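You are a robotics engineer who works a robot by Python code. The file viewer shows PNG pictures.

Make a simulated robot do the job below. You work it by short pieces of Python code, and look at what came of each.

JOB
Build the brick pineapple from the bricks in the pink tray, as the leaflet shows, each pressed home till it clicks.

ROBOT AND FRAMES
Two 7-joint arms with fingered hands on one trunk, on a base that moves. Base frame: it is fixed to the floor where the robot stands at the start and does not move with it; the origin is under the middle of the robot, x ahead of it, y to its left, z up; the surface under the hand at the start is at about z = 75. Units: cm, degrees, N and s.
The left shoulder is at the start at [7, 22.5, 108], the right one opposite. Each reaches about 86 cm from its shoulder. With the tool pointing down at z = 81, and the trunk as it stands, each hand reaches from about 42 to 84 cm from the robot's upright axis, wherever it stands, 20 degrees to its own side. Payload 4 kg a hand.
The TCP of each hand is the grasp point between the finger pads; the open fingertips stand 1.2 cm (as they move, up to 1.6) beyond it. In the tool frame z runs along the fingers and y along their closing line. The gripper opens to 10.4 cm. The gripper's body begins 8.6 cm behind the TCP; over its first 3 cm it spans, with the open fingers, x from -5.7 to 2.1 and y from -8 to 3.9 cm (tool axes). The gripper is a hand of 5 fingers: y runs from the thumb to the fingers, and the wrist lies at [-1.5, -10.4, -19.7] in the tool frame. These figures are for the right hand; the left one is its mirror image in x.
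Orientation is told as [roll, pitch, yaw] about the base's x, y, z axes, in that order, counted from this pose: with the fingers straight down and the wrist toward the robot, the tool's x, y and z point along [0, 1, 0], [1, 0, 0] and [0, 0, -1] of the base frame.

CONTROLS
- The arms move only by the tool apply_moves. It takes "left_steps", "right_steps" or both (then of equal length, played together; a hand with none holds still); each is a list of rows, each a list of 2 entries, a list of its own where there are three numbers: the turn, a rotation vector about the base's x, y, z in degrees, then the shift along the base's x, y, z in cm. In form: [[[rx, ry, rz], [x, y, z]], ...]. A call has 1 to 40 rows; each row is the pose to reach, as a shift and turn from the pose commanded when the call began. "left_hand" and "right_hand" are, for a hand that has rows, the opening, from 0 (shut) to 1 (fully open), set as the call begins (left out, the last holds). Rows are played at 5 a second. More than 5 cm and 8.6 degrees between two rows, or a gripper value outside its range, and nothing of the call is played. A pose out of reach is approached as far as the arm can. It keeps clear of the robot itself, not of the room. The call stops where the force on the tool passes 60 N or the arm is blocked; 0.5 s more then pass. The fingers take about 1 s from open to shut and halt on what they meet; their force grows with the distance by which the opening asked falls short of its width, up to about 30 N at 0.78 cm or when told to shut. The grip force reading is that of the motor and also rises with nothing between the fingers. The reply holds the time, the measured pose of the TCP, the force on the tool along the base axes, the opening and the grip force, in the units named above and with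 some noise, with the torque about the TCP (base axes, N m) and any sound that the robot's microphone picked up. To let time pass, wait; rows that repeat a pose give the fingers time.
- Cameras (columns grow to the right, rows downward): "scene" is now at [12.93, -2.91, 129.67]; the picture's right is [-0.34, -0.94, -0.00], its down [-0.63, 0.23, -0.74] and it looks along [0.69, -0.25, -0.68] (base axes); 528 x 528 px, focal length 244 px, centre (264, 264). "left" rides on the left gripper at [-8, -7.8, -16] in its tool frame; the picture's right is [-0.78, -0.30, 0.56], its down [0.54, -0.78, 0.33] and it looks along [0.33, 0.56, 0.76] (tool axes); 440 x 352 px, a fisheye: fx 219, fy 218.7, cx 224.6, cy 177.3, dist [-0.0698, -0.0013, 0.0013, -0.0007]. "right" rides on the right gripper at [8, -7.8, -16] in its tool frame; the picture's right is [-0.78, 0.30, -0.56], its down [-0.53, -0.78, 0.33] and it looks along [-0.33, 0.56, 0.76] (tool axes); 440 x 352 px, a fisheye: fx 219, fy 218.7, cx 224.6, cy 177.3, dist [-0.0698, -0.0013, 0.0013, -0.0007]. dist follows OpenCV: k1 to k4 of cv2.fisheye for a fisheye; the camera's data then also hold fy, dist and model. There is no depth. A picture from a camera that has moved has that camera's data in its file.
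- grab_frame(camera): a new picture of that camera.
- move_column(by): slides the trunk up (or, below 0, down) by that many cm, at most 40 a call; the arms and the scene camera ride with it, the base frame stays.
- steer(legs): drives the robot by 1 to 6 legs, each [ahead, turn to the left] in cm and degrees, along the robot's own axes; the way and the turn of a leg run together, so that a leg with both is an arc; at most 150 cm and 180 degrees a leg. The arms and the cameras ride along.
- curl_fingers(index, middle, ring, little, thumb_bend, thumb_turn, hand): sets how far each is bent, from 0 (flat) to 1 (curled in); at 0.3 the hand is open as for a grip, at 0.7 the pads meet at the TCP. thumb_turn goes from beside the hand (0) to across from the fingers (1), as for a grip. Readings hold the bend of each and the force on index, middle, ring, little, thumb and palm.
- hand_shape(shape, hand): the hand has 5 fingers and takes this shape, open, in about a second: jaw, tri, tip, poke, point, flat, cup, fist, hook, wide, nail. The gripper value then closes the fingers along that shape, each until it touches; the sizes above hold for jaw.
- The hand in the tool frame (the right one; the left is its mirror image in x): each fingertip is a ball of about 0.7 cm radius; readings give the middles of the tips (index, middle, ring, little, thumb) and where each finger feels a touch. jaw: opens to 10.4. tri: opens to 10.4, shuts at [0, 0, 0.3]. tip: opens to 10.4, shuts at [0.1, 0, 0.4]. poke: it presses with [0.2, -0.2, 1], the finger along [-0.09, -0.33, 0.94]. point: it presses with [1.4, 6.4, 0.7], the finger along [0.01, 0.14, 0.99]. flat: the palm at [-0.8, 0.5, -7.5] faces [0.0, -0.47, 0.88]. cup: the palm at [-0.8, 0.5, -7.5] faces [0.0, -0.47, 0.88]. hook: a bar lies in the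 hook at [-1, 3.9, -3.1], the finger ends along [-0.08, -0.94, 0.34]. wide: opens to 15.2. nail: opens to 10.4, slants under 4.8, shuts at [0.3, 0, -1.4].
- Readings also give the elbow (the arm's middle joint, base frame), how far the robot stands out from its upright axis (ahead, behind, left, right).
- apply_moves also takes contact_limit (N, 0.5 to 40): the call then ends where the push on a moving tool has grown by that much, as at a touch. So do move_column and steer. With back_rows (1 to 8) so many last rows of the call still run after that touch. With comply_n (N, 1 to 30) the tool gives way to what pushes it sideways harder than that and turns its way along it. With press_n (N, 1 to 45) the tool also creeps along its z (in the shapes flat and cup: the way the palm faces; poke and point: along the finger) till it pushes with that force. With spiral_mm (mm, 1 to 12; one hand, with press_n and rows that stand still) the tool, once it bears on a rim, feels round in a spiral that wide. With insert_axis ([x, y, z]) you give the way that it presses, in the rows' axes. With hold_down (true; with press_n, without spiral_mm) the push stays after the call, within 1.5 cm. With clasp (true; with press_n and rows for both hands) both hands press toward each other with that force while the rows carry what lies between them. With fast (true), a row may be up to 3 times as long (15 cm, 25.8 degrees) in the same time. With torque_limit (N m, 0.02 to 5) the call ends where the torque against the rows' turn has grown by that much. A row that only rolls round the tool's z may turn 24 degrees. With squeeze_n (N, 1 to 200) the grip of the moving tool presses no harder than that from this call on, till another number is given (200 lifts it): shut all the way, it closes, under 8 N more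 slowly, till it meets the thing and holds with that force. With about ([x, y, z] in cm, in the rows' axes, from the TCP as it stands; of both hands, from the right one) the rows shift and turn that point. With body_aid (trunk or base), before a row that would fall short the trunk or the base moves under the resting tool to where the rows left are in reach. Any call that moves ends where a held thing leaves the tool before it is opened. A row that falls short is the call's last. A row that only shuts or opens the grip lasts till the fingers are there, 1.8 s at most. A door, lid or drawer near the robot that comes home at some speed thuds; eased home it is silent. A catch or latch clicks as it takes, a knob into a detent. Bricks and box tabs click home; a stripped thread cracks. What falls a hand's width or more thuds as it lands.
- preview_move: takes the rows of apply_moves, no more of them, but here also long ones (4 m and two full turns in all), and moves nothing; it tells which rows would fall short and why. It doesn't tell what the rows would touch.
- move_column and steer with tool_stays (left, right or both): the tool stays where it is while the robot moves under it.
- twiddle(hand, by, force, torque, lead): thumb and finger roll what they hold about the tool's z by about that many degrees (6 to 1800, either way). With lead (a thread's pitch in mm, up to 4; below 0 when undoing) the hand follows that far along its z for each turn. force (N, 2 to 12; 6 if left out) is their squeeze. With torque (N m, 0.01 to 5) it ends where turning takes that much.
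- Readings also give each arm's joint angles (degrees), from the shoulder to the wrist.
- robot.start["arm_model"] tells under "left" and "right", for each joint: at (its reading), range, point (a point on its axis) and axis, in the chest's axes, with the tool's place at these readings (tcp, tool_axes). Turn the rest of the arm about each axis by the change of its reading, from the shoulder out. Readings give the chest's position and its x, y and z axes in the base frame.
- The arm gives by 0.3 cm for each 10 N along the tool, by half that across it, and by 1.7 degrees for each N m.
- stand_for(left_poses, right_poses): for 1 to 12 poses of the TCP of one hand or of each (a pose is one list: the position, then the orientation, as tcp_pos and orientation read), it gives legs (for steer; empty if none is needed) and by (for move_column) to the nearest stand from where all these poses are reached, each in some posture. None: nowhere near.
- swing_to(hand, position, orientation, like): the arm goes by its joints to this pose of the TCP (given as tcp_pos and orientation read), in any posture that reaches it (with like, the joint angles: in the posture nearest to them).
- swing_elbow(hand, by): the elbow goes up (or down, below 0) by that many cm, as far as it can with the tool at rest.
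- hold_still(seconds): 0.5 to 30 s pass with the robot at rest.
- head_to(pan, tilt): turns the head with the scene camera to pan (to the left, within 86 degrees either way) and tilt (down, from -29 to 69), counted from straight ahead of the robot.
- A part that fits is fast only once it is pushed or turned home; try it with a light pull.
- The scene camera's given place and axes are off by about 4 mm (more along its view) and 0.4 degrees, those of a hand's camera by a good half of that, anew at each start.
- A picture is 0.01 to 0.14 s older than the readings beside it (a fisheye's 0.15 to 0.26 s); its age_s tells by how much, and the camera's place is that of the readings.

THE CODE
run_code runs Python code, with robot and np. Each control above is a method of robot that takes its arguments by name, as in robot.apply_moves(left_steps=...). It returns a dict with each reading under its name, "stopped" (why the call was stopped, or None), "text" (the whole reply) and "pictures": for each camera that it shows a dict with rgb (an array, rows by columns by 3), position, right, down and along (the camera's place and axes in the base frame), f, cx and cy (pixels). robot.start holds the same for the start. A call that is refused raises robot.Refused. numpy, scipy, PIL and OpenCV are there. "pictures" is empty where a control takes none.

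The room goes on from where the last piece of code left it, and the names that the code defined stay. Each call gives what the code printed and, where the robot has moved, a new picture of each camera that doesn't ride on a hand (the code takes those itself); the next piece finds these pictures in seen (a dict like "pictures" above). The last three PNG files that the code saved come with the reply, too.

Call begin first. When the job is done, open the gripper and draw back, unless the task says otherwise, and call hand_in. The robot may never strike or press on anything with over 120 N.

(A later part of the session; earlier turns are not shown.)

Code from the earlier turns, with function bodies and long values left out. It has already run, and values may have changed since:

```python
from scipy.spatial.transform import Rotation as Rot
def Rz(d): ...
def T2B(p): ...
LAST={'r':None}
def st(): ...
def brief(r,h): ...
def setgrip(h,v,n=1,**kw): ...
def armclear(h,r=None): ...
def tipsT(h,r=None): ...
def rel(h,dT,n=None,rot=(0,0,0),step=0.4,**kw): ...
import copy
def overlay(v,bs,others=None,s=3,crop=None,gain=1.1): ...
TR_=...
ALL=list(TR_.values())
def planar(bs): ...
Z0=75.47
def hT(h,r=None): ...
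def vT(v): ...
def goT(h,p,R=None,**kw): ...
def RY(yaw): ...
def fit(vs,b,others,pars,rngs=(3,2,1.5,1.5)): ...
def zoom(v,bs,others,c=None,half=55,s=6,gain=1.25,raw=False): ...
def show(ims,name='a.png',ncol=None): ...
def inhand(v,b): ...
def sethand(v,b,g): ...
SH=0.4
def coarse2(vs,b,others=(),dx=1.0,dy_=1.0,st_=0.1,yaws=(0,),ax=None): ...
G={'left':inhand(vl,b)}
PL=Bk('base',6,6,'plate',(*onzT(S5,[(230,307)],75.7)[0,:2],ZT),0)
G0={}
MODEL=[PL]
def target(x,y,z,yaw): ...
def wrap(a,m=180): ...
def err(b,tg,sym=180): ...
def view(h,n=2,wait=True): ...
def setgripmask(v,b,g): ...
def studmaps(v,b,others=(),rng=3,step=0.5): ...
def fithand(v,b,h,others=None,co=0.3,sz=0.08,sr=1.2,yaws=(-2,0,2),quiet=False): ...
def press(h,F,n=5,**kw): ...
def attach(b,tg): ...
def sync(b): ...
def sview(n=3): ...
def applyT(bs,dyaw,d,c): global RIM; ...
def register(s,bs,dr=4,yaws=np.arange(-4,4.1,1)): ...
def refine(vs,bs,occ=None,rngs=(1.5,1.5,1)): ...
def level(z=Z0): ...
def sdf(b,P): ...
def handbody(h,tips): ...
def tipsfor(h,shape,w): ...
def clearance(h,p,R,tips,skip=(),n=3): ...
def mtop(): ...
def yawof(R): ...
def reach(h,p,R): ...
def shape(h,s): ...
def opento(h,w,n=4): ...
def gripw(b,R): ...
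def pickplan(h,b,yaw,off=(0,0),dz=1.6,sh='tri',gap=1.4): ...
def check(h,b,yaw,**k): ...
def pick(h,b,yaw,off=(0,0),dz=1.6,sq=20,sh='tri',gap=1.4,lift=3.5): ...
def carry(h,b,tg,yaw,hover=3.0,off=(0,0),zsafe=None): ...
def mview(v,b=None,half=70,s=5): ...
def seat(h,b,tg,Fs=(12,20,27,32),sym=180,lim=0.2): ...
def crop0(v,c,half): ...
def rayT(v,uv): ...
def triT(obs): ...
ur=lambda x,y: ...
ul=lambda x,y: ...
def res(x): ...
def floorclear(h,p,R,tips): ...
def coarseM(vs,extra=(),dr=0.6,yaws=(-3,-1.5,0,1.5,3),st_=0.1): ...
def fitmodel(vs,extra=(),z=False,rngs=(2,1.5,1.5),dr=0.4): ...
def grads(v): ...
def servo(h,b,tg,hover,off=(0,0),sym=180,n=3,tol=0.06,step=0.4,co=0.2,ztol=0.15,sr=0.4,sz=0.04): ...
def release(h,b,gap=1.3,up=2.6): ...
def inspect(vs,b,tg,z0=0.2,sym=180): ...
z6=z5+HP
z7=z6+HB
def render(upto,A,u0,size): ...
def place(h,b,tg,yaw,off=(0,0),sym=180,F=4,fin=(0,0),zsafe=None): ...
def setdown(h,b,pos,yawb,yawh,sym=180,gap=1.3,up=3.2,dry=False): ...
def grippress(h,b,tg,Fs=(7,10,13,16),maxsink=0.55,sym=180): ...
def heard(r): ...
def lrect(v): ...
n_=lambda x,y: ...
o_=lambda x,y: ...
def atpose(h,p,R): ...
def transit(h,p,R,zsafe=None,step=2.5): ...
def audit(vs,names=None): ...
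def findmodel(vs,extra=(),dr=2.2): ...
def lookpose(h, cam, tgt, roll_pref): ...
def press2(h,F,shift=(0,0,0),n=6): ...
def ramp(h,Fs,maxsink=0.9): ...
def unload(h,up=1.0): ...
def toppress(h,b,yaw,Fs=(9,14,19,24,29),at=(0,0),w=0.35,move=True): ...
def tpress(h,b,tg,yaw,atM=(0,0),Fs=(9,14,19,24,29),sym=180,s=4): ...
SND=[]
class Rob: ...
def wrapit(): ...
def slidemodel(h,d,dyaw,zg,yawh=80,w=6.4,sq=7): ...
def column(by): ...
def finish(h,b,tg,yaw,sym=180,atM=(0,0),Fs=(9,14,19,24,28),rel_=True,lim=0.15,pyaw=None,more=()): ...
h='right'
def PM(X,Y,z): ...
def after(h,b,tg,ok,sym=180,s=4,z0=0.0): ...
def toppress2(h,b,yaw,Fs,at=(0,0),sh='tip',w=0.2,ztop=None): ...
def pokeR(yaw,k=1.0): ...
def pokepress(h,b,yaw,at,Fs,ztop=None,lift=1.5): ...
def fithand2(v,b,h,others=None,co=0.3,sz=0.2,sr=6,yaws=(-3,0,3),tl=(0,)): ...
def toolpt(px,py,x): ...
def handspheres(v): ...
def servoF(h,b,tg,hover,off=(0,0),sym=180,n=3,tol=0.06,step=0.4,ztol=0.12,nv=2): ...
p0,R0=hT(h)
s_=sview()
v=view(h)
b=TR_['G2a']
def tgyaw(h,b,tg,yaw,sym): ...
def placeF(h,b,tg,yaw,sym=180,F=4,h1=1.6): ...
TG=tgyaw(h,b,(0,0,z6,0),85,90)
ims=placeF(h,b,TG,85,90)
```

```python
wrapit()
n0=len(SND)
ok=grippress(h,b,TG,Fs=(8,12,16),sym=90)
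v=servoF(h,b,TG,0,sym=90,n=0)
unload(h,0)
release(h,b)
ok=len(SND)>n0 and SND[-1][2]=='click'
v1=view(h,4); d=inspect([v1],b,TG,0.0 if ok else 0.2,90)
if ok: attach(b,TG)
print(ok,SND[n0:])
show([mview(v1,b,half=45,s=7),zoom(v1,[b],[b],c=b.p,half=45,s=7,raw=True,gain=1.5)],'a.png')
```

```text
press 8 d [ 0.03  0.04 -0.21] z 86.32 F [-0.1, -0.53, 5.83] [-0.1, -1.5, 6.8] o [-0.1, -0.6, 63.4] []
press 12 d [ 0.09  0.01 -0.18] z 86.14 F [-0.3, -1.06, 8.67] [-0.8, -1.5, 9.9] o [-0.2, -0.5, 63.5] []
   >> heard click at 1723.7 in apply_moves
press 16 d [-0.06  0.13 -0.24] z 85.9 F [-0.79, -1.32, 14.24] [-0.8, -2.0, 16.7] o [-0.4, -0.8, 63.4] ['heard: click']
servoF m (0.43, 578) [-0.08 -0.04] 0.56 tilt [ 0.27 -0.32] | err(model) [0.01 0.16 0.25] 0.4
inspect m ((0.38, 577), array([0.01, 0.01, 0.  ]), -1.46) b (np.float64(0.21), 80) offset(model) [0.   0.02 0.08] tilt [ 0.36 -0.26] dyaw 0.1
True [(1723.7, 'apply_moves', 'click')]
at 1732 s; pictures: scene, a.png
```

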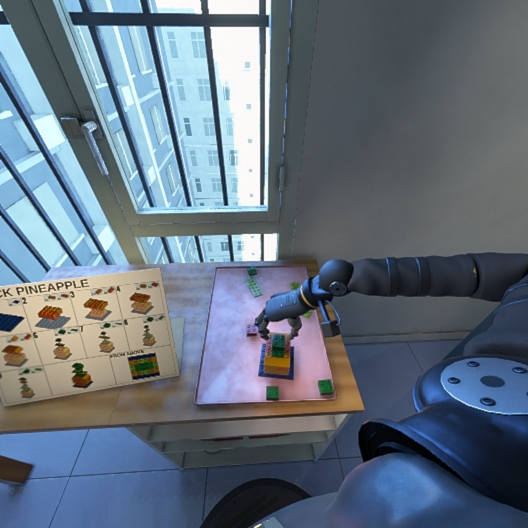

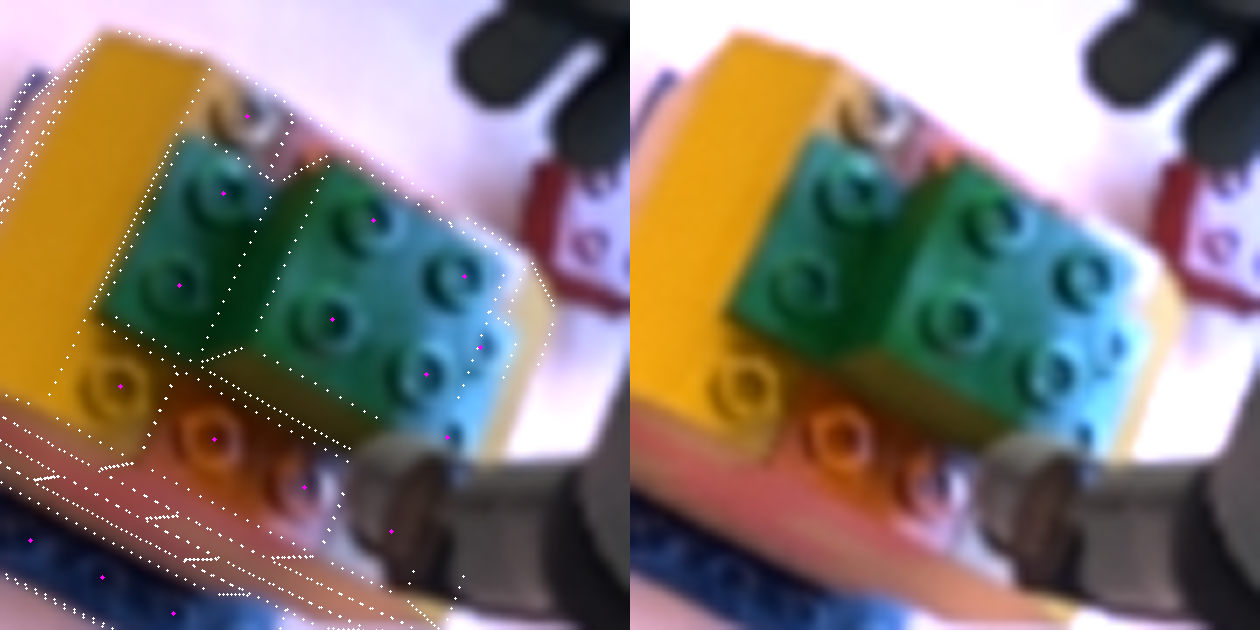

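```python
wrapit()
print(PL.p,PL.yaw)
x=TR_['GSa']
def leanR(yaw,ly): return RY(yaw)@Rot.from_rotvec([0,ly,0],degrees=True).as_matrix()
for ly in (-20,-25,-30,-35,-40):
    R=leanR(x.yaw+180,ly); c=x.W(np.array([[0,-0.3,1.15]]))[0]; p=c-R@np.array([0,0,0.35])
    cam=p+R@np.array([8,-7.8,-16]); 
    print(ly,'toolz',R[:,2].round(2),clearance(h,p,R,tipsfor(h,'tip',4.4),[x],3),floorclear(h,p,R,tipsfor(h,'tip',4.4)),'cam',cam.round(1),reach(h,p,R)[:150])
print(st()['stands out'])
```

```text
[ 71.38 -21.45  75.47] 171.80776062506007
-20 toolz [ 0.34 -0.02 -0.94] [(0.63, 'rim'), (1.01, 'Y3a'), (1.01, 'YSb')] 0.48 cam [ 48.8 -26.7  89.2] right hand would fall short: row 2, 3 (row 2: joint 4 at its end (1 is at the shoulder); short by 3.4 cm and 14.0 degrees; another posture of the arm 
-25 toolz [ 0.42 -0.03 -0.91] [(0.58, 'rim'), (1.5, 'Y3a'), (1.5, 'YSb')] 0.48 cam [ 47.7 -26.6  88.1] right hand would fall short: row 2, 3 (row 2: joint 4 at its end (1 is at the shoulder); short by 3.5 cm and 18.0 degrees; another posture of the arm 
-30 toolz [ 0.5  -0.04 -0.87] [(0.53, 'rim'), (2.01, 'YSb'), (2.02, 'Y3a')] 0.49 cam [ 46.8 -26.5  86.8] right hand would fall short: row 2, 3 (row 2: joint 4 at its end (1 is at the shoulder); short by 3.7 cm and 23.0 degrees; another posture of the arm 
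-35 toolz [ 0.57 -0.04 -0.82] [(0.47, 'rim'), (2.52, 'YSb'), (2.54, 'Y3a')] 0.49 cam [ 46.  -26.5  85.4] right hand would fall short: row 2, 3 (row 2: joint 4 at its end (1 is at the shoulder); short by 3.9 cm and 27.0 degrees; another posture of the arm 
-40 toolz [ 0.64 -0.05 -0.77] [(0.4, 'rim'), (3.04, 'YSb'), (3.06, 'Y3a')] 0.49 cam [ 45.2 -26.4  84. ] right hand would fall short: row 2, 3 (row 2: joint 4 at its end (1 is at the shoulder); short by 4.0 cm and 32.0 degrees; another posture of the arm 
[45.4, 27.0, 62.3, 61.8]
at 1732 s; pictures: scene
```

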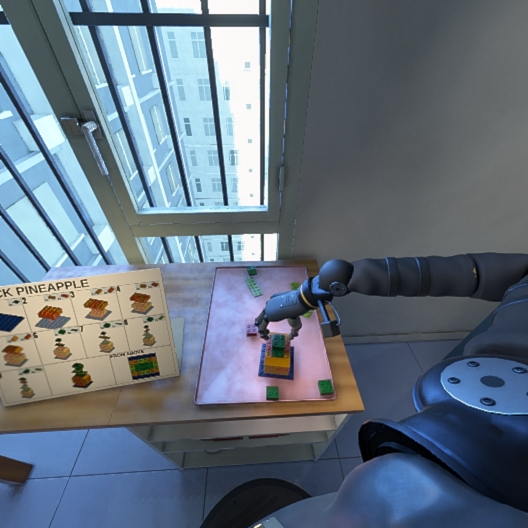

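```python
wrapit()
def prev(h,W):
    p0,R0=hT(h); rows=[[list(map(float,T2B(Rot.from_matrix(Rq@R0.T).as_rotvec(degrees=True)))),list(map(float,T2B(pq-p0)))] for pq,Rq in W]
    return robot.preview_move(**{h+'_steps':rows})['text'].split('\n')[0]
for ly in (-18,-22,-26):
    R=leanR(x.yaw+180,ly); c=x.W(np.array([[0,-0.3,1.15]]))[0]; p=c-R@np.array([0,0,0.35])
    W=[(np.array([70,-7,91.]),RY(80)),(np.array([65,-6,82.]),RY(84)),(np.array([p[0],-7,80.3]),R),(np.array([p[0],-14,80.3]),R),(p+[0,0,3.3],R),(p,R)]
    print(ly,prev(h,W))
    print([clearance(h,np.array([p[0],bb,80.3]),R,tipsfor(h,'tip',4.4),[],1) for bb in (-7,-10,-13,-16,-19.8)])
print(robot.start['arm_model']['right'])
```

```text
-18 every row is in reach
[[(3.16, 'rim')], [(3.15, 'rim')], [(2.5, 'GSa')], [(1.56, 'GSa')], [(1.2, 'YSb')]]
-22 every row is in reach
[[(3.17, 'rim')], [(3.16, 'rim')], [(2.5, 'GSa')], [(1.57, 'GSa')], [(1.62, 'YSb')]]
-26 every row is in reach
[[(3.17, 'rim')], [(3.17, 'rim')], [(2.51, 'GSa')], [(1.58, 'GSa')], [(1.94, 'GSa')]]
{'at': [22.01, 115.35, -9.58, 115.2, 104.01, -57.41, 22.32], 'range': [[-66.0, 170.0], [-23.0, 147.0], [-147.0, 147.0], [2.0, 144.0], [-164.0, 164.0], [-115.0, 115.0], [-172.0, 172.0]], 'point': [[6.98, -15.48, 0.01], [6.98, -22.48, 0.01], [5.39, -31.43, 3.94], [3.63, -52.44, 13.58], [13.55, -50.96, 14.88], [33.5, -44.21, 15.71], [36.82, -44.21, 11.32]], 'axis': [[0.0, -1.0, 0.0002], [-0.9271, -0.0001, -0.3749], [-0.1605, -0.9036, 0.3971], [-0.1797, 0.4224, 0.8884], [0.9465, 0.3203, 0.0392], [0.3035, -0.925, 0.2287], [0.602, 0.0001, -0.7985]], 'slides': [False, False, False, False, False, False, False], 'tcp': [43.95, -42.71, -4.02], 'tool_axes': [[-0.0003, 1.0, -0.0001], [1.0, 0.0003, 0.0003], [0.0003, -0.0001, -1.0]]}
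at 1732 s; pictures: scene
```

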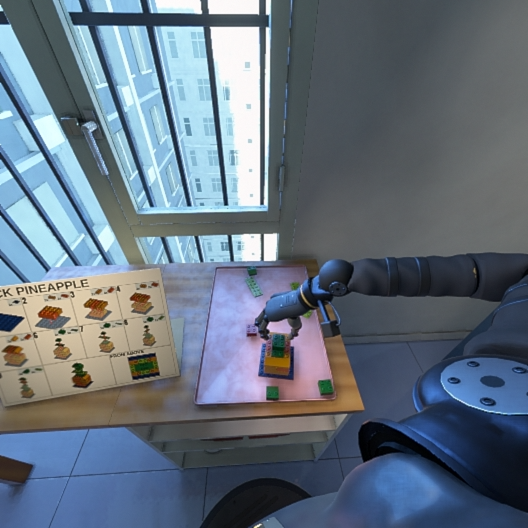

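```python
wrapit()
def pathclear(h,W,tips,skip=(),n=8):
    p0,R0=hT(h); out=[]
    for p,R in W:
        rv=Rot.from_matrix(R@R0.T).as_rotvec()
        out.append(min(clearance(h,p0+(p-p0)*u,Rot.from_rotvec(rv*u).as_matrix()@R0,tips,skip,1)[0] for u in np.linspace(0,1,n+1)[1:])); p0,R0=p,R
    return out
def runpath(h,W,step=1.5,astep=6,**kw):
    for p,R in W:
        goT(h,p,R,quiet=True,step=step,astep=astep,**kw); atpose(h,p,R)
rel(h,[0,0,2],step=1); shape(h,'tip'); print(opento(h,4.4,6))
b=x; R=leanR(b.yaw+180,-22); c=b.W(np.array([[0,-0.3,1.15]]))[0]; p=c-R@np.array([0,0,0.35])
W=[(np.array([70,-7,91.]),RY(80)),(np.array([65,-6,82.5]),RY(84)),(np.array([p[0],-7,80.4]),R),(np.array([p[0],p[1],80.4]),R)]
cl=pathclear(h,W,tipsfor(h,'tip',4.4)); print(cl); assert min(cl)[0]>1.0
runpath(h,W[:3]); armclear(h); runpath(h,W[3:],step=1.0); armclear(h)
v=view(h); print(fitmodel([v],ALL)); p0=b.p.copy(); coarse2([v],b,ALL+MODEL,0.4,0.4,0.1,yaws=(-3,0,3)); print(fit([v],b,ALL+MODEL,planar([b])),b.p-p0,b.yaw)
show([overlay(v,ALL+MODEL,s=2),zoom(v,[b],ALL+MODEL,half=55,s=6)],'a.png')
```

```text
4.43
[(2.91, 'G2a'), (5.54, 'rim'), (3.26, 'rim'), (1.67, 'GSa')]
right elbow [ 66.11 -46.29 100.59] wrist [ 55.6  -17.12  99.17] forearm-leaf 32.5 cam-leaf 32.1 hand-leaf 14.4 q [36.3, 43.7, -83.0, 130.4, 4.8, -66.0, 26.7]
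right elbow [ 62.23 -58.48 108.68] wrist [ 55.43 -29.69  99.26] forearm-leaf 42.5 cam-leaf 41.1 hand-leaf 26.2 q [26.6, 69.8, -83.2, 140.7, -4.5, -50.5, 30.9]
((0.37, 540), array([-0.01, -0.19,  0.  ]), -0.09)
(np.float64(0.26), 91) [0.07 0.01 0.  ] -93.87761935148511
at 1746 s; pictures: scene, a.png
```

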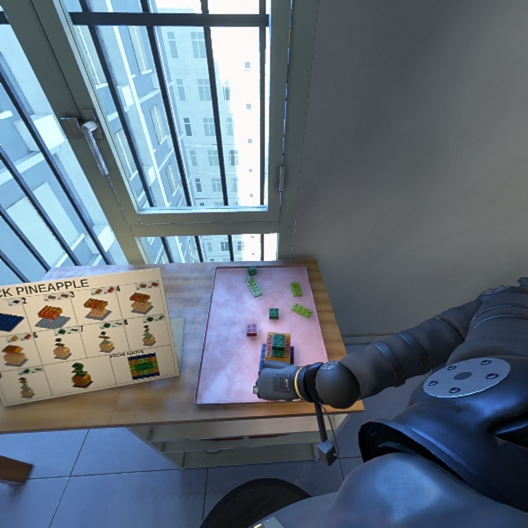

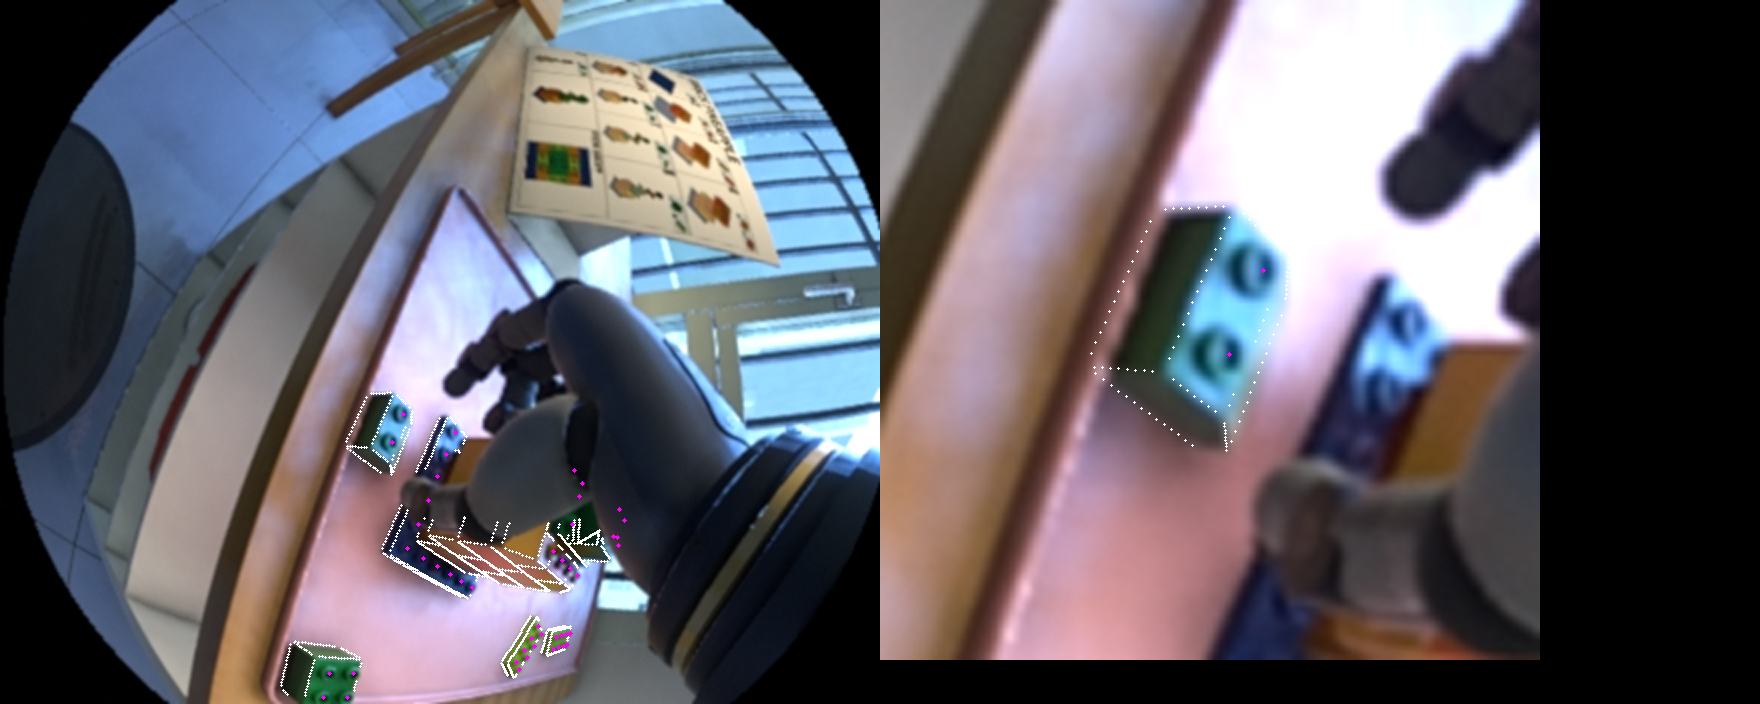

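```python
wrapit()
t=v['tips']; mid=(t[0]+t[4])/2; print(t[[0,4]])
R=leanR(b.yaw+180,-22); c=b.W(np.array([[0,-0.3,1.15]]))[0]; p=c-R@mid
pv,Rv=vT(v); rv=Rot.from_matrix(R@Rv.T).as_rotvec(degrees=True); d=p-pv; print(d,rv)
r=rel(h,[d[0],d[1],-1.0],rot=rv,n=3); r=rel(h,[0,0,d[2]+1.0],step=0.35,contact_limit=2.5); brief(r,h)
assert not r['stopped']
r=setgrip(h,1.0/10.4,7,squeeze_n=8); print(r[h+'_finger forces'],r[h+'_width'],r[h+'_touch'])
v1=view(h); setgripmask(v1,b,inhand(v1,b)); print(fit([v1],b,ALL+MODEL,planar([b]),(2,1.5,1.5))); G[h]=G0[h]=inhand(v1,b); im1=zoom(v1,[b],[b],s=5)
r=rel(h,[0,0,2.4],step=0.6); print(r['stopped'],r[h+'_finger forces'])
v2=view(h); sethand(v2,b,G[h]); ALL.remove(b)
show([im1,zoom(v2,[b],[b],s=5)],'a.png')
```

```text
[[ 0.04  2.92  0.42]
 [ 0.06 -3.01  0.31]]
[ 0.19  0.13 -3.37] [0.41 0.01 0.34]
right T [ 62.48 -19.72  76.92] o [-21.9, -0.2, 66.9] F [0.5, -0.9, 0.8] w 4.25 stop None {}
[7.1, 0.1, 0.0, 0.1, 7.2, 0.0] 2.9 [[-0.07, 1.6, 0.34], None, None, None, [-0.01, -1.61, 0.33]]
(np.float64(0.33), 49)
None [7.0, 0.1, 0.0, 0.1, 7.1, 0.1]
at 1753 s; pictures: scene, a.png
```

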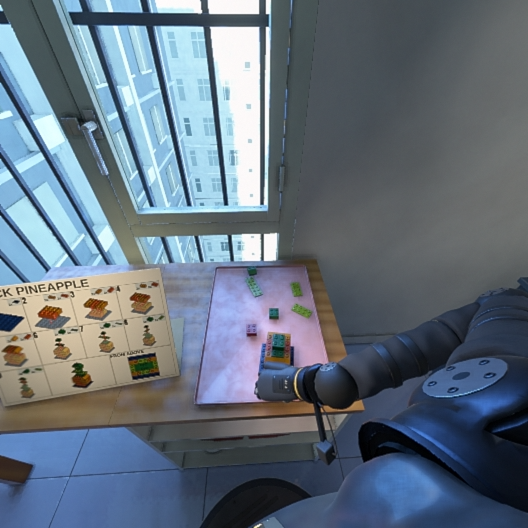

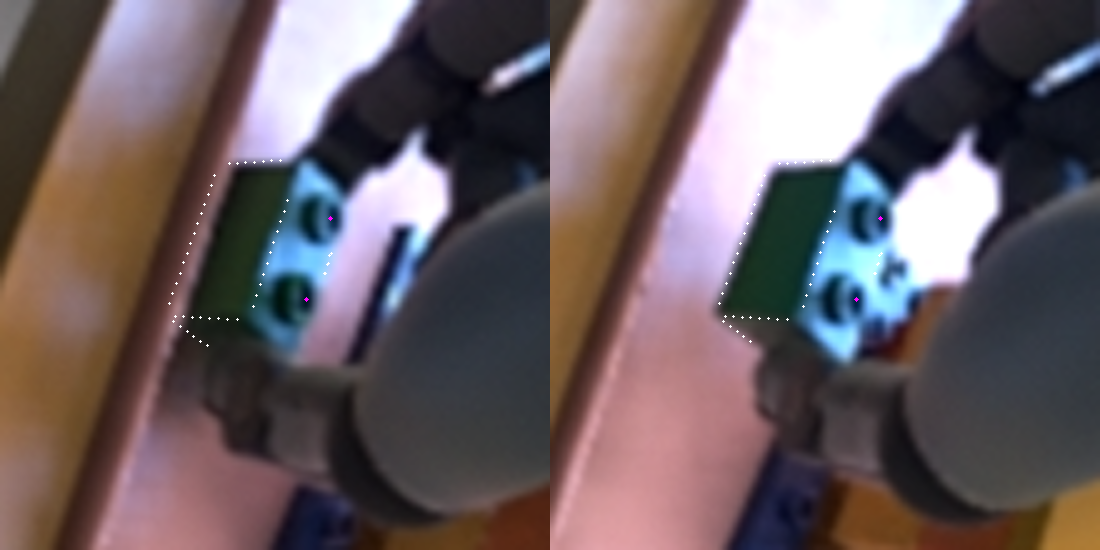

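```python
wrapit()
p0,R0=hT(h); g=G[h]
Rd=Rz(-6)@R0; pd=np.array([87,-7.5,Z0])-Rd@g[0]
W=[(np.array([p0[0],-7,p0[2]+0.6]),R0),(np.array([70,-6.5,83.]),R0),(pd+[0,0,4],Rd),(pd+[0,0,0.6],Rd)]
cl=pathclear(h,W,tipsfor(h,'tip',3.2)); print(cl,prev(h,W)); assert min(cl)[0]>0.8
runpath(h,W[:3]); armclear(h); runpath(h,W[3:],step=0.6,contact_limit=2.5)
r=rel(h,[0,0,-0.9],step=0.15,contact_limit=1.5); brief(r,h); print(hT(h)[0]-pd)
v=view(h); sethand(v,b,G[h]); im0=zoom(v,[b],[b],s=5); b.p[2]=Z0; b.R=Rz(b.yaw)
r=setgrip(h,4.6/10.4,6); rel(h,[0,0,4],step=0.7); ALL.append(b)
v=view(h); coarse2([v],b,ALL+MODEL,0.6,0.6,0.1,yaws=(-4,-2,0,2,4)); print('down',fit([v],b,ALL+MODEL,planar([b]),(2,1.5,1.5)),b.p,round(b.yaw,1))
show([im0,zoom(v,[b],ALL,s=5)],'a.png')
```

```text
[(1.66, 'YSb'), (3.88, 'rim'), (3.94, 'R2'), (3.35, 'R2')] every row is in reach
right elbow [ 70.44 -45.93 106.64] wrist [ 78.75 -16.74  99.74] forearm-leaf 24.0 cam-leaf 20.1 hand-leaf 18.7 q [53.9, 47.7, -77.5, 97.2, 39.9, -41.6, 2.7]
right T [86.53 -7.3  76.84] o [-22.3, -0.4, 61.0] F [-0.6, -0.6, 1.2] w 2.86 stop stopped in row 6 (right hand): the force on the tool changed by as much as was asked; the commanded pose now lies on the row's line, as far along as the tool got {}
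[-0.02  0.12 -0.08]
down (np.float64(0.18), 98) [86.91 -7.43 75.47] -100.2
at 1769 s; pictures: scene, a.png
```

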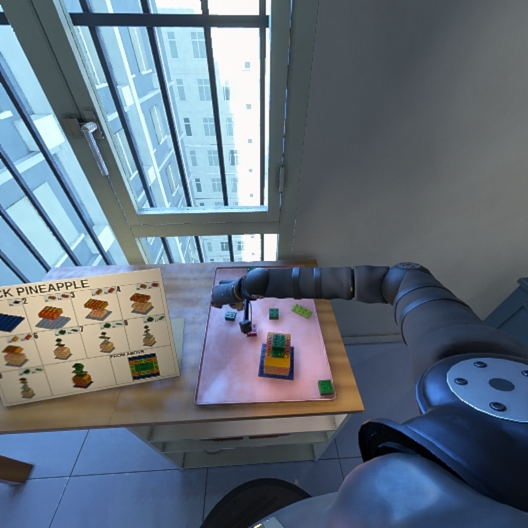

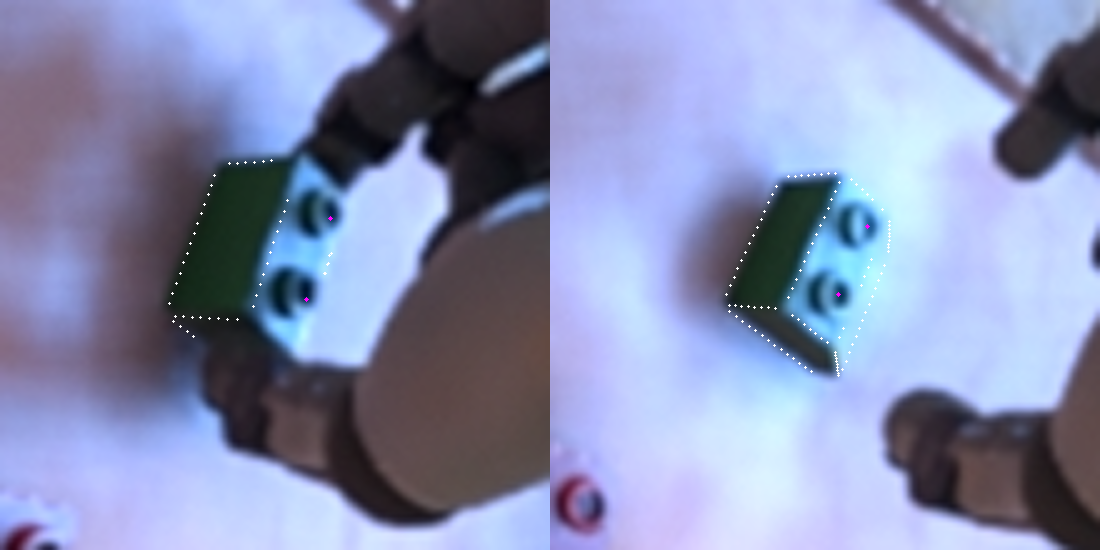

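```python
wrapit()
p0,R0=hT(h); goT(h,np.array([88,-12,90.]),RY(70),quiet=True,step=1.5,astep=6)
b=TR_['L6']; TG=(0,0,z7,0)
def nailtips(w): 
    y=w/2+0.72; return [(0.15,y,-1.35),(-0.96,-0.39,-4.7),(-2.5,-0.65,-5.57),(-3.7,-0.8,-6.2),(0.12,-y,-1.47)]
def checknail(h,b,yaw):
    yaw=yaw+wrap(b.yaw+90-yaw,180); R=RY(yaw); p=b.p+[0,0,0.72]-R@np.array([0.13,-0.05,-1.41])
    print(b.name,round(yaw),clearance(h,p,R,nailtips(4.2),[b]),reach(h,p,R)[:260]); return p,R
checknail(h,b,112); checknail(h,b,-67)
for n,ys in [('L4a',(-35,145)),('L4b',(95,-85))]:
    for y in ys: checknail(h,TR_[n],y)
```

```text
L6 113 [(2.18, 'GSb'), (6.13, 'rim'), (8.27, 'L4b')] right hand would fall short: row 3 (row 3: joint 4 at its end (1 is at the shoulder); short by 15.2 cm and 1.0 degrees; the last pose is in reach with the trunk moved by -20.0 cm; with body_aid the robot looks for a place from which the rows are in reach)
L6 -67 [(4.47, 'GSb'), (7.08, 'G2b'), (7.17, 'rim')] right hand would fall short: row 3 (row 3: joint 4 at its end (1 is at the shoulder); short by 1.1 cm and 0.0 degrees; the last pose is in reach with the trunk moved by -5.0 cm; with body_aid the robot looks for a place from which the rows are in reach)
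L4a -35 [(1.28, 'rim'), (2.4, 'L4b'), (4.33, 'G2b')] every row is in reach
L4a 145 [(0.91, 'rim'), (2.27, 'L4b'), (2.39, 'G2b')] every row is in reach
L4b 95 [(-0.18, 'rim'), (5.82, 'L4a'), (7.02, 'L6')] every row is in reach
L4b -85 [(0.31, 'rim'), (3.61, 'L4a'), (6.71, 'L6')] every row is in reach
at 1770 s; pictures: scene
```

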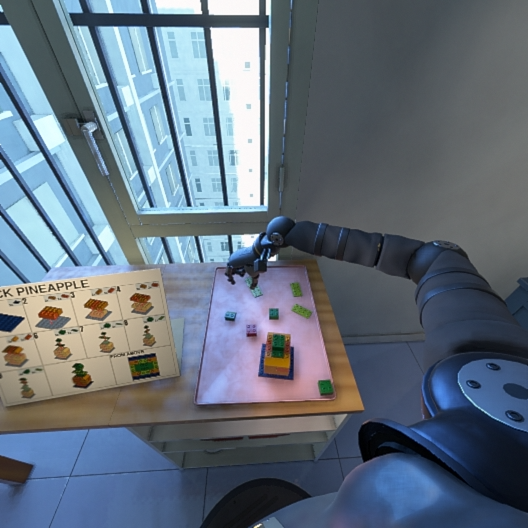

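```python
wrapit()
def drag3(h,b,pos,yawb,yawh,span=6.4,F=3,tl=-3.0,dry=False):
    yh=yawh+wrap(b.yaw-yawh,180); R=RY(yh)@Rot.from_rotvec([tl,0,0],degrees=True).as_matrix()
    p=b.p+[0,0,b.h+SH+1.1+0.5]; dy=wrap(yawb-b.yaw,360); d=np.array([pos[0]-b.p[0],pos[1]-b.p[1],0])
    W=[(p+[0,0,3],R),(p-[0,0,0.7],R),(p+d-[0,0,0.7],Rz(dy)@R)]
    tb=copy.deepcopy(b); cl=[]
    for u in np.linspace(0,1,8):
        tb.p=b.p+d*u; tb.R=Rz(dy*u)@b.R; P=tb.W(tb.P); cl.append(min((round(float(sdf(x,P).min()),1),x.name) for x in ALL+MODEL if x is not b))
    print('piece clear',min(cl),'hand',pathclear(h,W,tipsfor(h,'tri',span-1.5),[b]),prev(h,W)[:200])
    if dry: return
    shape(h,'tri'); transit(h,p+[0,0,3],R); opento(h,span-1.5,6)
    v=view(h); p0=b.p.copy(); print('look',fit([v],b,ALL+MODEL,planar([b])),b.p-p0)
    p=b.p+[0,0,b.h+SH+1.1+0.5]; d=np.array([pos[0]-b.p[0],pos[1]-b.p[1],0])
    r=goT(h,p,R,step=0.6,contact_limit=3,quiet=True); r,ex=press(h,F,7); print(r[h+'_finger forces'])
    r=rel(h,d,rot=(0,0,dy),n=max(4,int(np.linalg.norm(d)/0.4),int(abs(dy)/2.5)),press_n=F); brief(r,h)
    rel(h,[0,0,3.5],step=0.6)
    b.p=b.p+d; b.R=Rz(dy)@b.R
    v=view(h); print(coarse2([v],b,ALL+MODEL,1.0,1.0,0.1,yaws=np.arange(-12,12.1,3))); print('after',fit([v],b,ALL+MODEL,planar([b]),(2,1.5,1.5)),b.p,round(b.yaw,1))
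    return zoom(v,[b],ALL+MODEL,half=70,s=5)
drag3(h,b,(96,-17),-20,22,dry=True)
im=drag3(h,b,(96,-17),-20,22)
checknail(h,b,70)
show([im],'a.png')
```

```text
piece clear (1.2, 'GSb') hand [(3.58, 'GSb'), (1.66, 'GSb'), (2.18, 'GSb')] every row is in reach
piece clear (1.2, 'GSb') hand [(3.58, 'GSb'), (1.66, 'GSb'), (2.18, 'GSb')] every row is in reach
look (np.float64(0.24), 129) [-0.23  0.12  0.  ]
press 3 d [ 0.06  0.03 -0.68] z 77.37 F [-0.09, 0.12, 0.01] [-0.2, 0.3, 2.2] o [0.0, -3.1, 3.1] []
[0.0, 0.0, 0.0, 0.1, 2.4, 0.0]
right T [ 96.18 -17.15  77.38] o [0.0, -2.8, -39.5] F [0.4, -0.8, 3.0] w 4.72 stop None {}
(np.float64(14.3), array([-0.2 ,  0.92,  0.  ]), np.float64(12.0))
after (np.float64(1.05), 65) [ 95.86 -16.02  75.47] -4.6
L6 85 [(4.56, 'GSb'), (5.76, 'G2b'), (7.03, 'GSa')] every row is in reach
at 1789 s; pictures: scene, a.png
```

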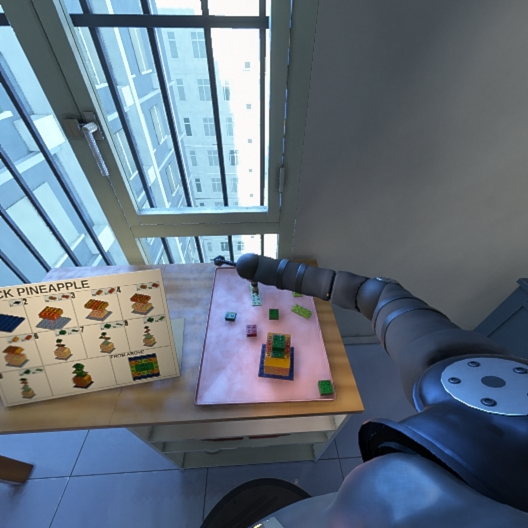

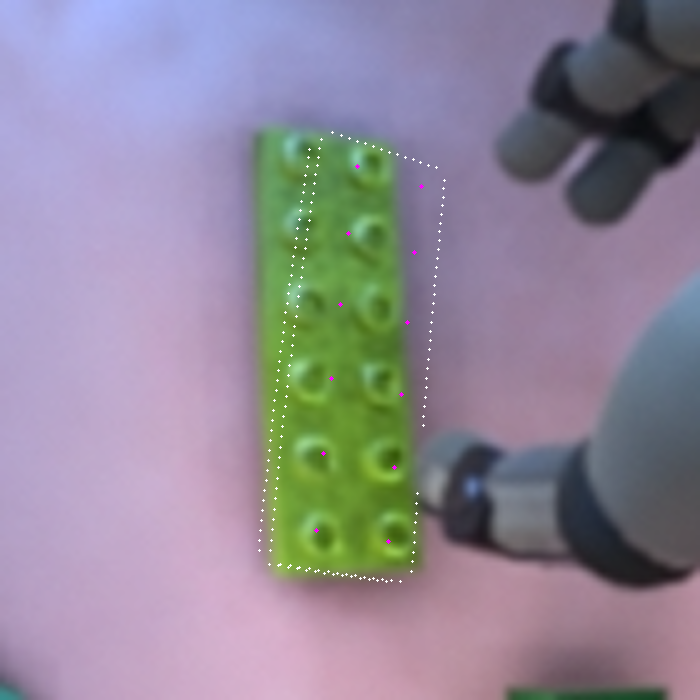

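```python
wrapit()
v=view(h); print(coarse2([v],b,ALL+MODEL,1.2,1.2,0.1,yaws=np.arange(0,16.1,2))); print('after',fit([v],b,ALL+MODEL,planar([b]),(2,1.5,1.5)),b.p,round(b.yaw,1))
checknail(h,b,90)
show([zoom(v,[b],ALL+MODEL,half=70,s=5)],'a.png')
```

```text
(np.float64(28.2), array([0.04, 0.5 , 0.  ]), np.float64(8.0))
after (np.float64(0.21), 123) [ 95.9  -15.48  75.47] 6.0
L6 96 [(4.79, 'GSb'), (6.11, 'GSa'), (6.53, 'G2b')] every row is in reach
at 1789 s; pictures: scene, a.png
```

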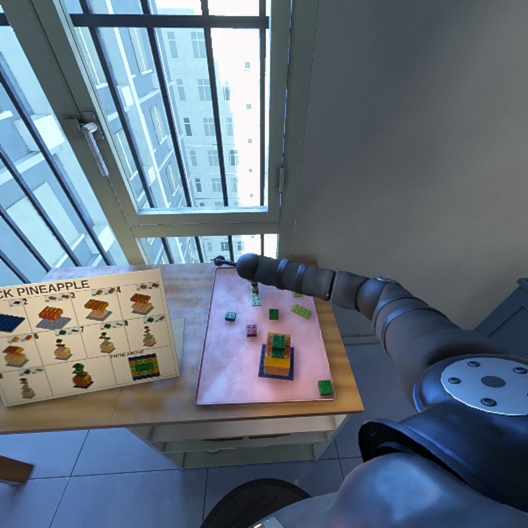

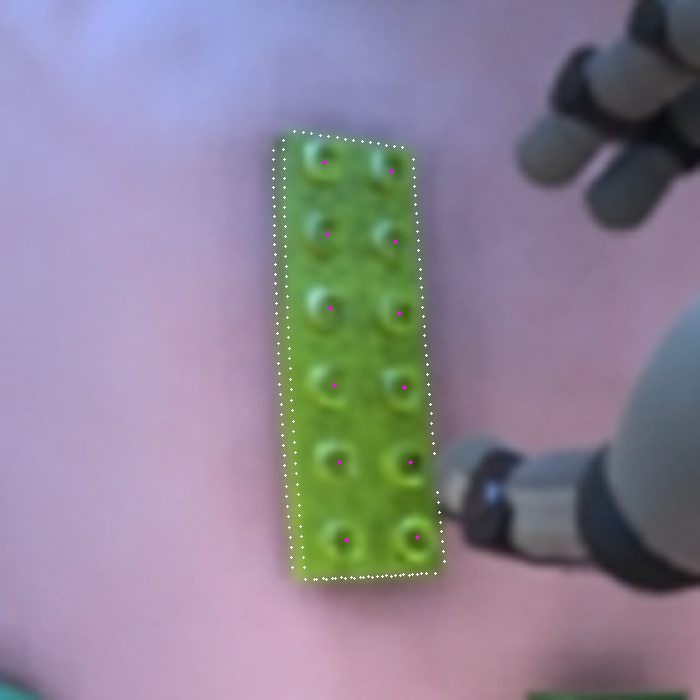

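```python
wrapit()
def picknail(h,b,yaw,lift=2.4,gap=1.0):
    yaw=yaw+wrap(b.yaw+90-yaw,180); R=RY(yaw); mid=np.array([0.13,-0.05,-1.41])
    p=b.p+[0,0,1.15]-R@mid
    transit(h,p+[0,0,5.0],R); shape(h,'nail')
    r=setgrip(h,(3.2+gap)/10.4,8); r=setgrip(h,(3.2+gap)/10.4,3)
    v=view(h); p0=b.p.copy(); s=fit([v],b,ALL+MODEL,planar([b])); print('look',s,b.p-p0,round(b.yaw,1),r[h+'_width'])
    assert s and s[0]<0.6 and np.linalg.norm(b.p-p0)<0.6
    yaw=yaw+wrap(b.yaw+90-yaw,180); R=RY(yaw); p=b.p+[0,0,1.15]-R@mid
    pv,Rv=vT(v); rv=Rot.from_matrix(R@Rv.T).as_rotvec(degrees=True); d=p-pv
    r=rel(h,[d[0],d[1],-2],rot=rv,n=3); r=rel(h,[0,0,d[2]+2],step=0.4,contact_limit=3); assert not r['stopped'],r['stopped']
    r,ex=press(h,3,7); print(tipsT(h)[[0,4]],r[h+'_finger forces'],r[h+'_touch'])
    assert tipsT(h)[[0,4],2].max()<Z0+1.0
    r=setgrip(h,0,8,squeeze_n=5,press_n=3); print(r[h+'_finger forces'],r[h+'_width'],r[h+'_touch'])
    v1=view(h); g=inhand(v1,b); g=(np.array([g[0][0],-0.13,-0.65]),g[1]); G[h]=G0[h]=g
    r=rel(h,[0,0,lift],step=0.8); print(r[h+'_finger forces'],r[h+'_width'],r['stopped'],r[h+'_touch'])
    assert not r['stopped']
    ALL.remove(b); v2=view(h,4); fithand2(v2,b,h,tl=(-4,0,4),sz=0.1); G0[h]=G[h]
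    return [zoom(v2,[b],[b],s=5,half=65)]
ims=picknail(h,b,96); armclear(h)
show(ims,'a.png')
```

```text
look (np.float64(0.41), 105) [ 0.21 -0.13  0.  ] 5.7 4.28
press 3 d [ 0.15  0.22 -0.57] z 74.64 F [0.11, 0.34, 1.69] [-2.0, 0.0, 3.7] o [0.0, 0.1, 76.5] []
[[ 95.77 -12.6   76.07]
 [ 96.45 -18.26  76.18]] [3.2, 0.1, 0.0, 0.0, 0.2, 0.0] [[0.45, 2.36, -0.76], None, None, None, [-0.28, -2.32, -0.7]]
[7.6, 0.0, 0.0, 0.0, 6.2, 0.1] 2.75 [[0.21, 1.5, -0.99], None, None, None, [0.0, -1.62, -0.98]]
[4.6, 0.1, 0.0, 0.0, 4.6, 0.1] 2.73 None [[0.02, 1.54, -1.07], None, None, None, [-0.03, -1.61, -0.98]]
  try -4 (np.float64(0.15), 78) [ 0.11 -0.07 -0.62] [-0.4  -3.83] 5.6
  try 0 (np.float64(0.14), 78) [ 0.11 -0.07 -0.62] [-0.45 -3.61] 5.7
  try 4 (np.float64(0.13), 77) [ 0.12 -0.08 -0.64] [-0.6  -3.51] 5.7
right elbow [ 71.57 -38.41 105.32] wrist [ 98.7  -25.71  96.71] forearm-leaf 37.0 cam-leaf 32.5 hand-leaf 32.1 q [54.8, 33.3, -54.7, 38.5, 98.7, -65.6, -80.7]
at 1812 s; pictures: scene, a.png
```

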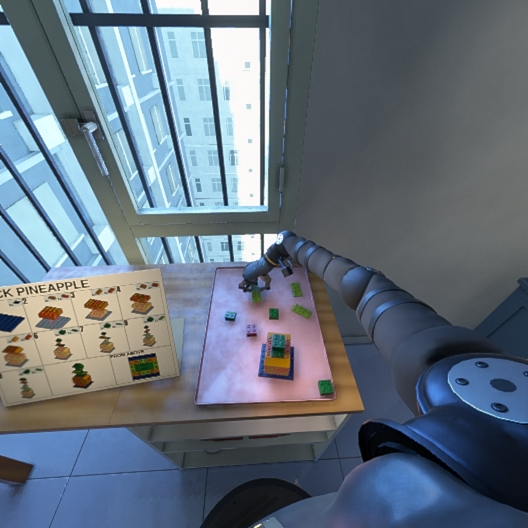

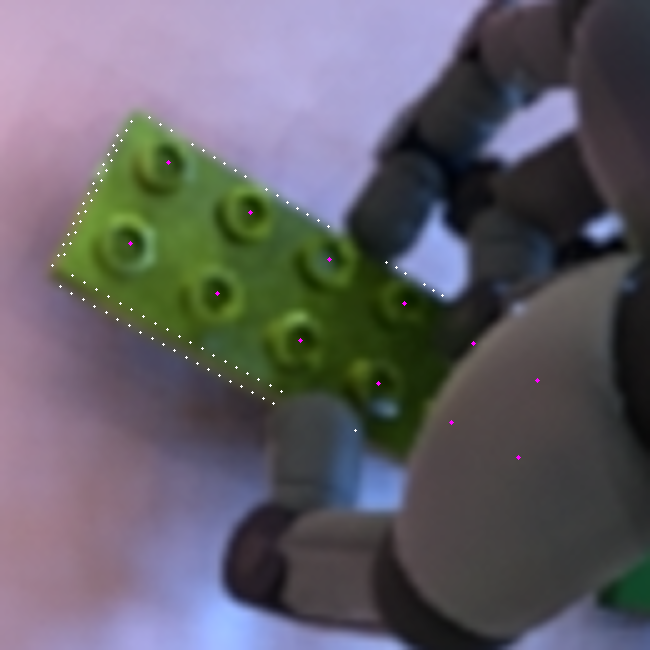

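```python
wrapit()
TG=(0,0,z7,0); pt,yt=target(*TG)
print(reach(h,pt+[0,0,0],RY(82)))
carry(h,b,TG,82,1.9,zsafe=mtop()+2.2)
v=view(h,4); sethand(v,b,G[h]); print(fitmodel([v],[b]+ALL)); g_old=G[h]
fithand2(v,b,h,tl=(0,),sz=0.05,co=0.2); print(g_old[0]); armclear(h)
im0=mview(v,b,half=60,s=5)
v=servoF(h,b,TG,1.0,n=2); 
show([im0,mview(v,b,half=60,s=5),zoom(v,[b],[b],c=b.p,half=60,s=5,raw=True)],'a.png')
```

```text
every row is in reach
((0.46, 499), array([0.08, 0.1 , 0.  ]), 0.12)
  try 0 (np.float64(0.09), 88) [ 0.13 -0.16 -0.63] [ 0.68 -7.2 ] -8.7
[ 0.12 -0.08 -0.64]
right elbow [ 62.04 -60.71 114.93] wrist [ 71.64 -31.96 107.26] forearm-leaf 41.2 cam-leaf 39.5 hand-leaf 27.7 q [33.0, 79.5, -57.4, 127.2, 73.7, -40.4, -9.1]
servoF m (0.48, 489) [ 0.01 -0.  ] -0.04 tilt [-0.41 -7.22] | err(model) [-0.01 -0.07 -1.76] 0.5
servoF m (0.5, 482) [-0.07 -0.01] 0.05 tilt [-0.36 -7.24] | err(model) [ 0.03  0.05 -0.95] 0.1
at 1819 s; pictures: scene, a.png
```

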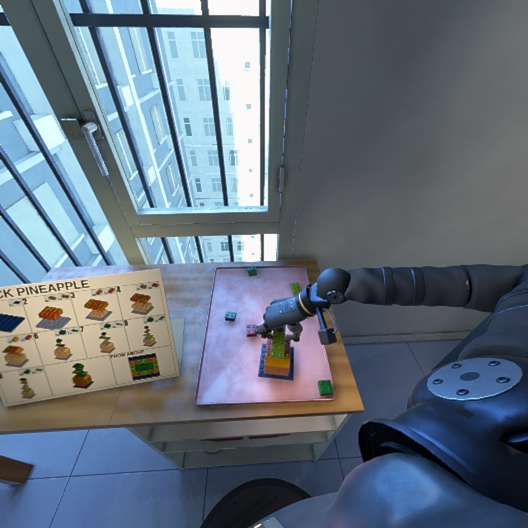

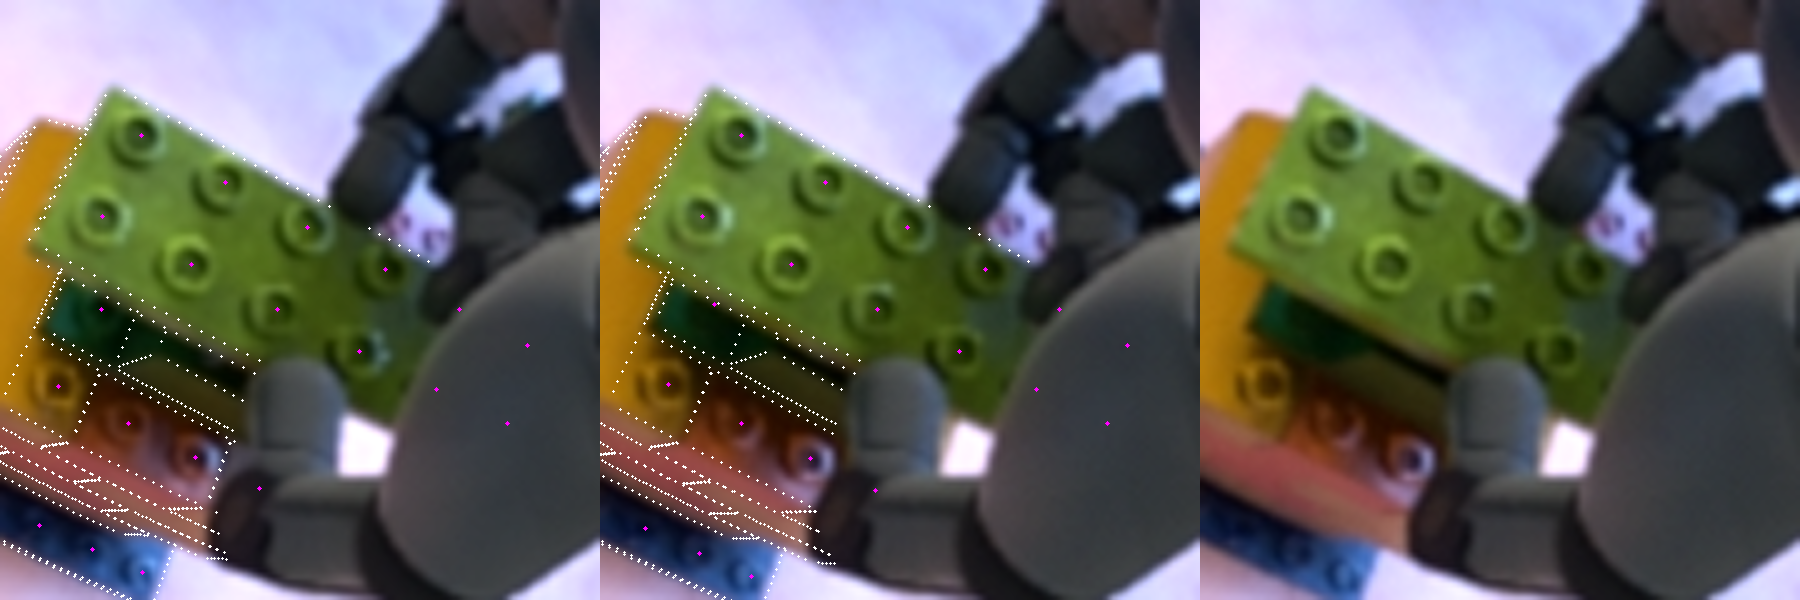

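```python
wrapit()
v=servoF(h,b,TG,0.7,n=1)
r,ex=press(h,2,6); print(r[h+'_finger forces'],r[h+'_touch'])
v=view(h,4); sethand(v,b,G[h]); print(fitmodel([v],[b]+ALL)); fithand2(v,b,h,tl=(0,5,-5),sz=0.05,co=0.2); e,ey=err(b,TG); print(e@PL.R,ey)
show([mview(v,b,half=60,s=5),zoom(v,[b],[b],c=b.p,half=60,s=5,raw=True,gain=1.5)],'a.png')
```

```text
servoF m (0.46, 477) [-0.    0.01] -0.0 tilt [-0.36 -7.24] | err(model) [ 0.04  0.04 -0.96] 0.1
servoF m (0.44, 474) [-0.01 -0.04] -0.02 tilt [-0.41 -7.25] | err(model) [-0.04 -0.05 -0.66] 0.1
press 2 d [ 0.09  0.06 -0.38] z 86.01 F [0.09, -0.23, 0.35] [0.2, -0.6, 1.3] o [0.1, 0.1, 62.7] []
[5.2, 0.0, 0.0, 0.0, 5.9, 0.0] [[0.03, 1.61, -0.99], None, None, None, [-0.08, -1.57, -0.85]]
((0.36, 454), array([-0.01, -0.04,  0.  ]), -0.07)
  try 0 (np.float64(0.14), 81) [ 0.11 -0.11 -0.66] [ 1.36 -3.47] -8.2
  try 5 (np.float64(0.14), 83) [ 0.11 -0.11 -0.65] [ 1.36 -3.29] -8.1
  try -5 (np.float64(0.12), 80) [ 0.11 -0.12 -0.68] [ 1.31 -3.65] -8.4
[ 0.05  0.02 -0.32] 0.10341524751601128
at 1823 s; pictures: scene, a.png
```

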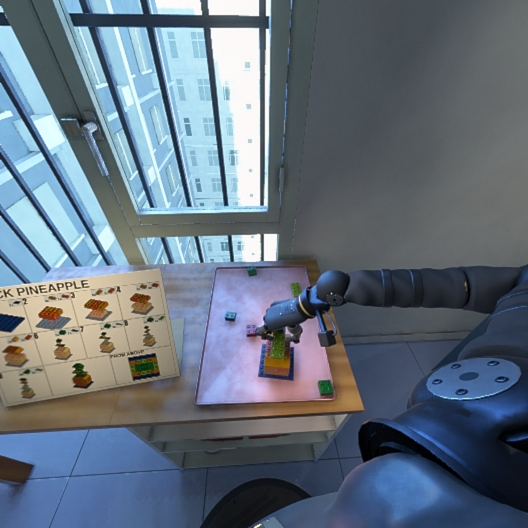

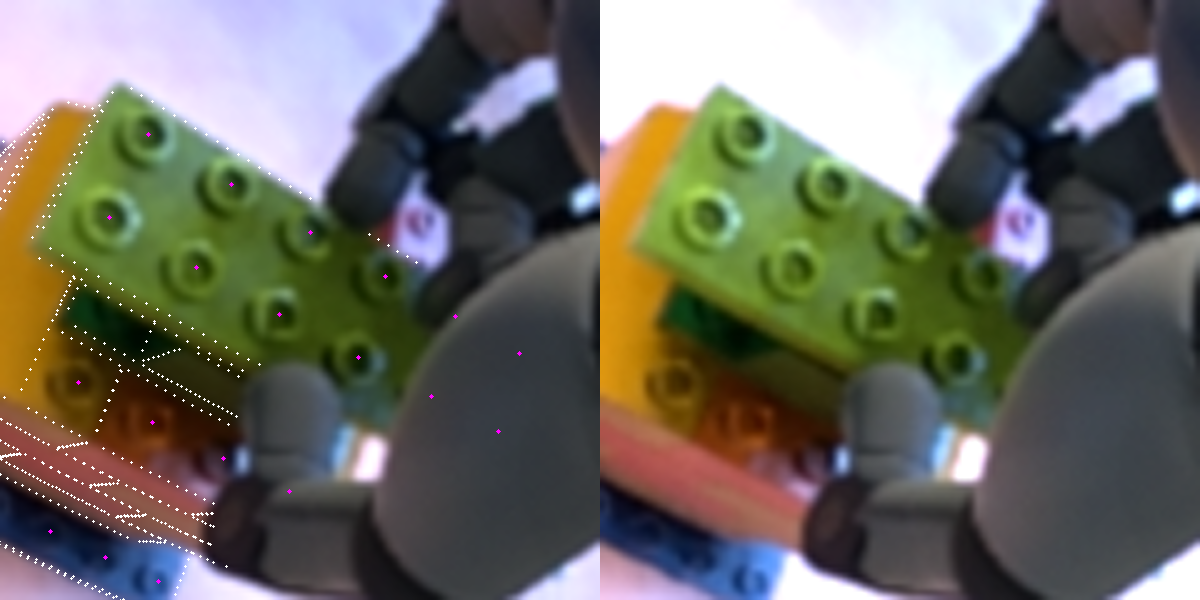

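```python
wrapit()
ok=grippress(h,b,TG,Fs=(4,6),maxsink=0.3); print(LAST['r'][h+'_finger forces'],LAST['r'][h+'_touch'])
unload(h,0)
def relnail(h):
    r=setgrip(h,3.8/10.4,6); print(r[h+'_width'],r[h+'_finger forces'])
    r=rel(h,[0,0,2.5],step=0.5); r=setgrip(h,4.7/10.4,3); rel(h,[0,0,2.0],step=0.8); shape(h,'tri'); opento(h,8,5)
relnail(h)
v1=view(h,4); d=inspect([v1],b,TG,0.3)
show([mview(v1,b,half=60,s=5),zoom(v1,[b],[b],c=b.p,half=60,s=5,raw=True,gain=1.3)],'a.png')
```

```text
press 4 d [ 0.01  0.   -0.11] z 85.9 F [0.17, -0.84, 3.11] [0.9, -1.3, 4.1] o [0.0, 0.1, 62.7] []
press 6 d [-0.01 -0.    0.06] z 85.96 F [-0.1, -1.26, 4.45] [0.1, -0.2, 4.6] o [0.0, 0.1, 62.7] []
[6.5, 0.0, 0.0, 0.0, 8.2, 0.0] [[-0.03, 1.49, -1.07], None, None, None, [-0.01, -1.57, -0.96]]
3.77 [0.0, 0.0, 0.1, 0.1, 0.0, 0.1]
inspect m ((0.57, 496), array([-0.01, -0.02,  0.  ]), -0.02) b (np.float64(0.3), 108) offset(model) [-0.07 -0.04  0.31] tilt [-0.   -2.05] dyaw -0.9
at 1837 s; pictures: scene, a.png
```

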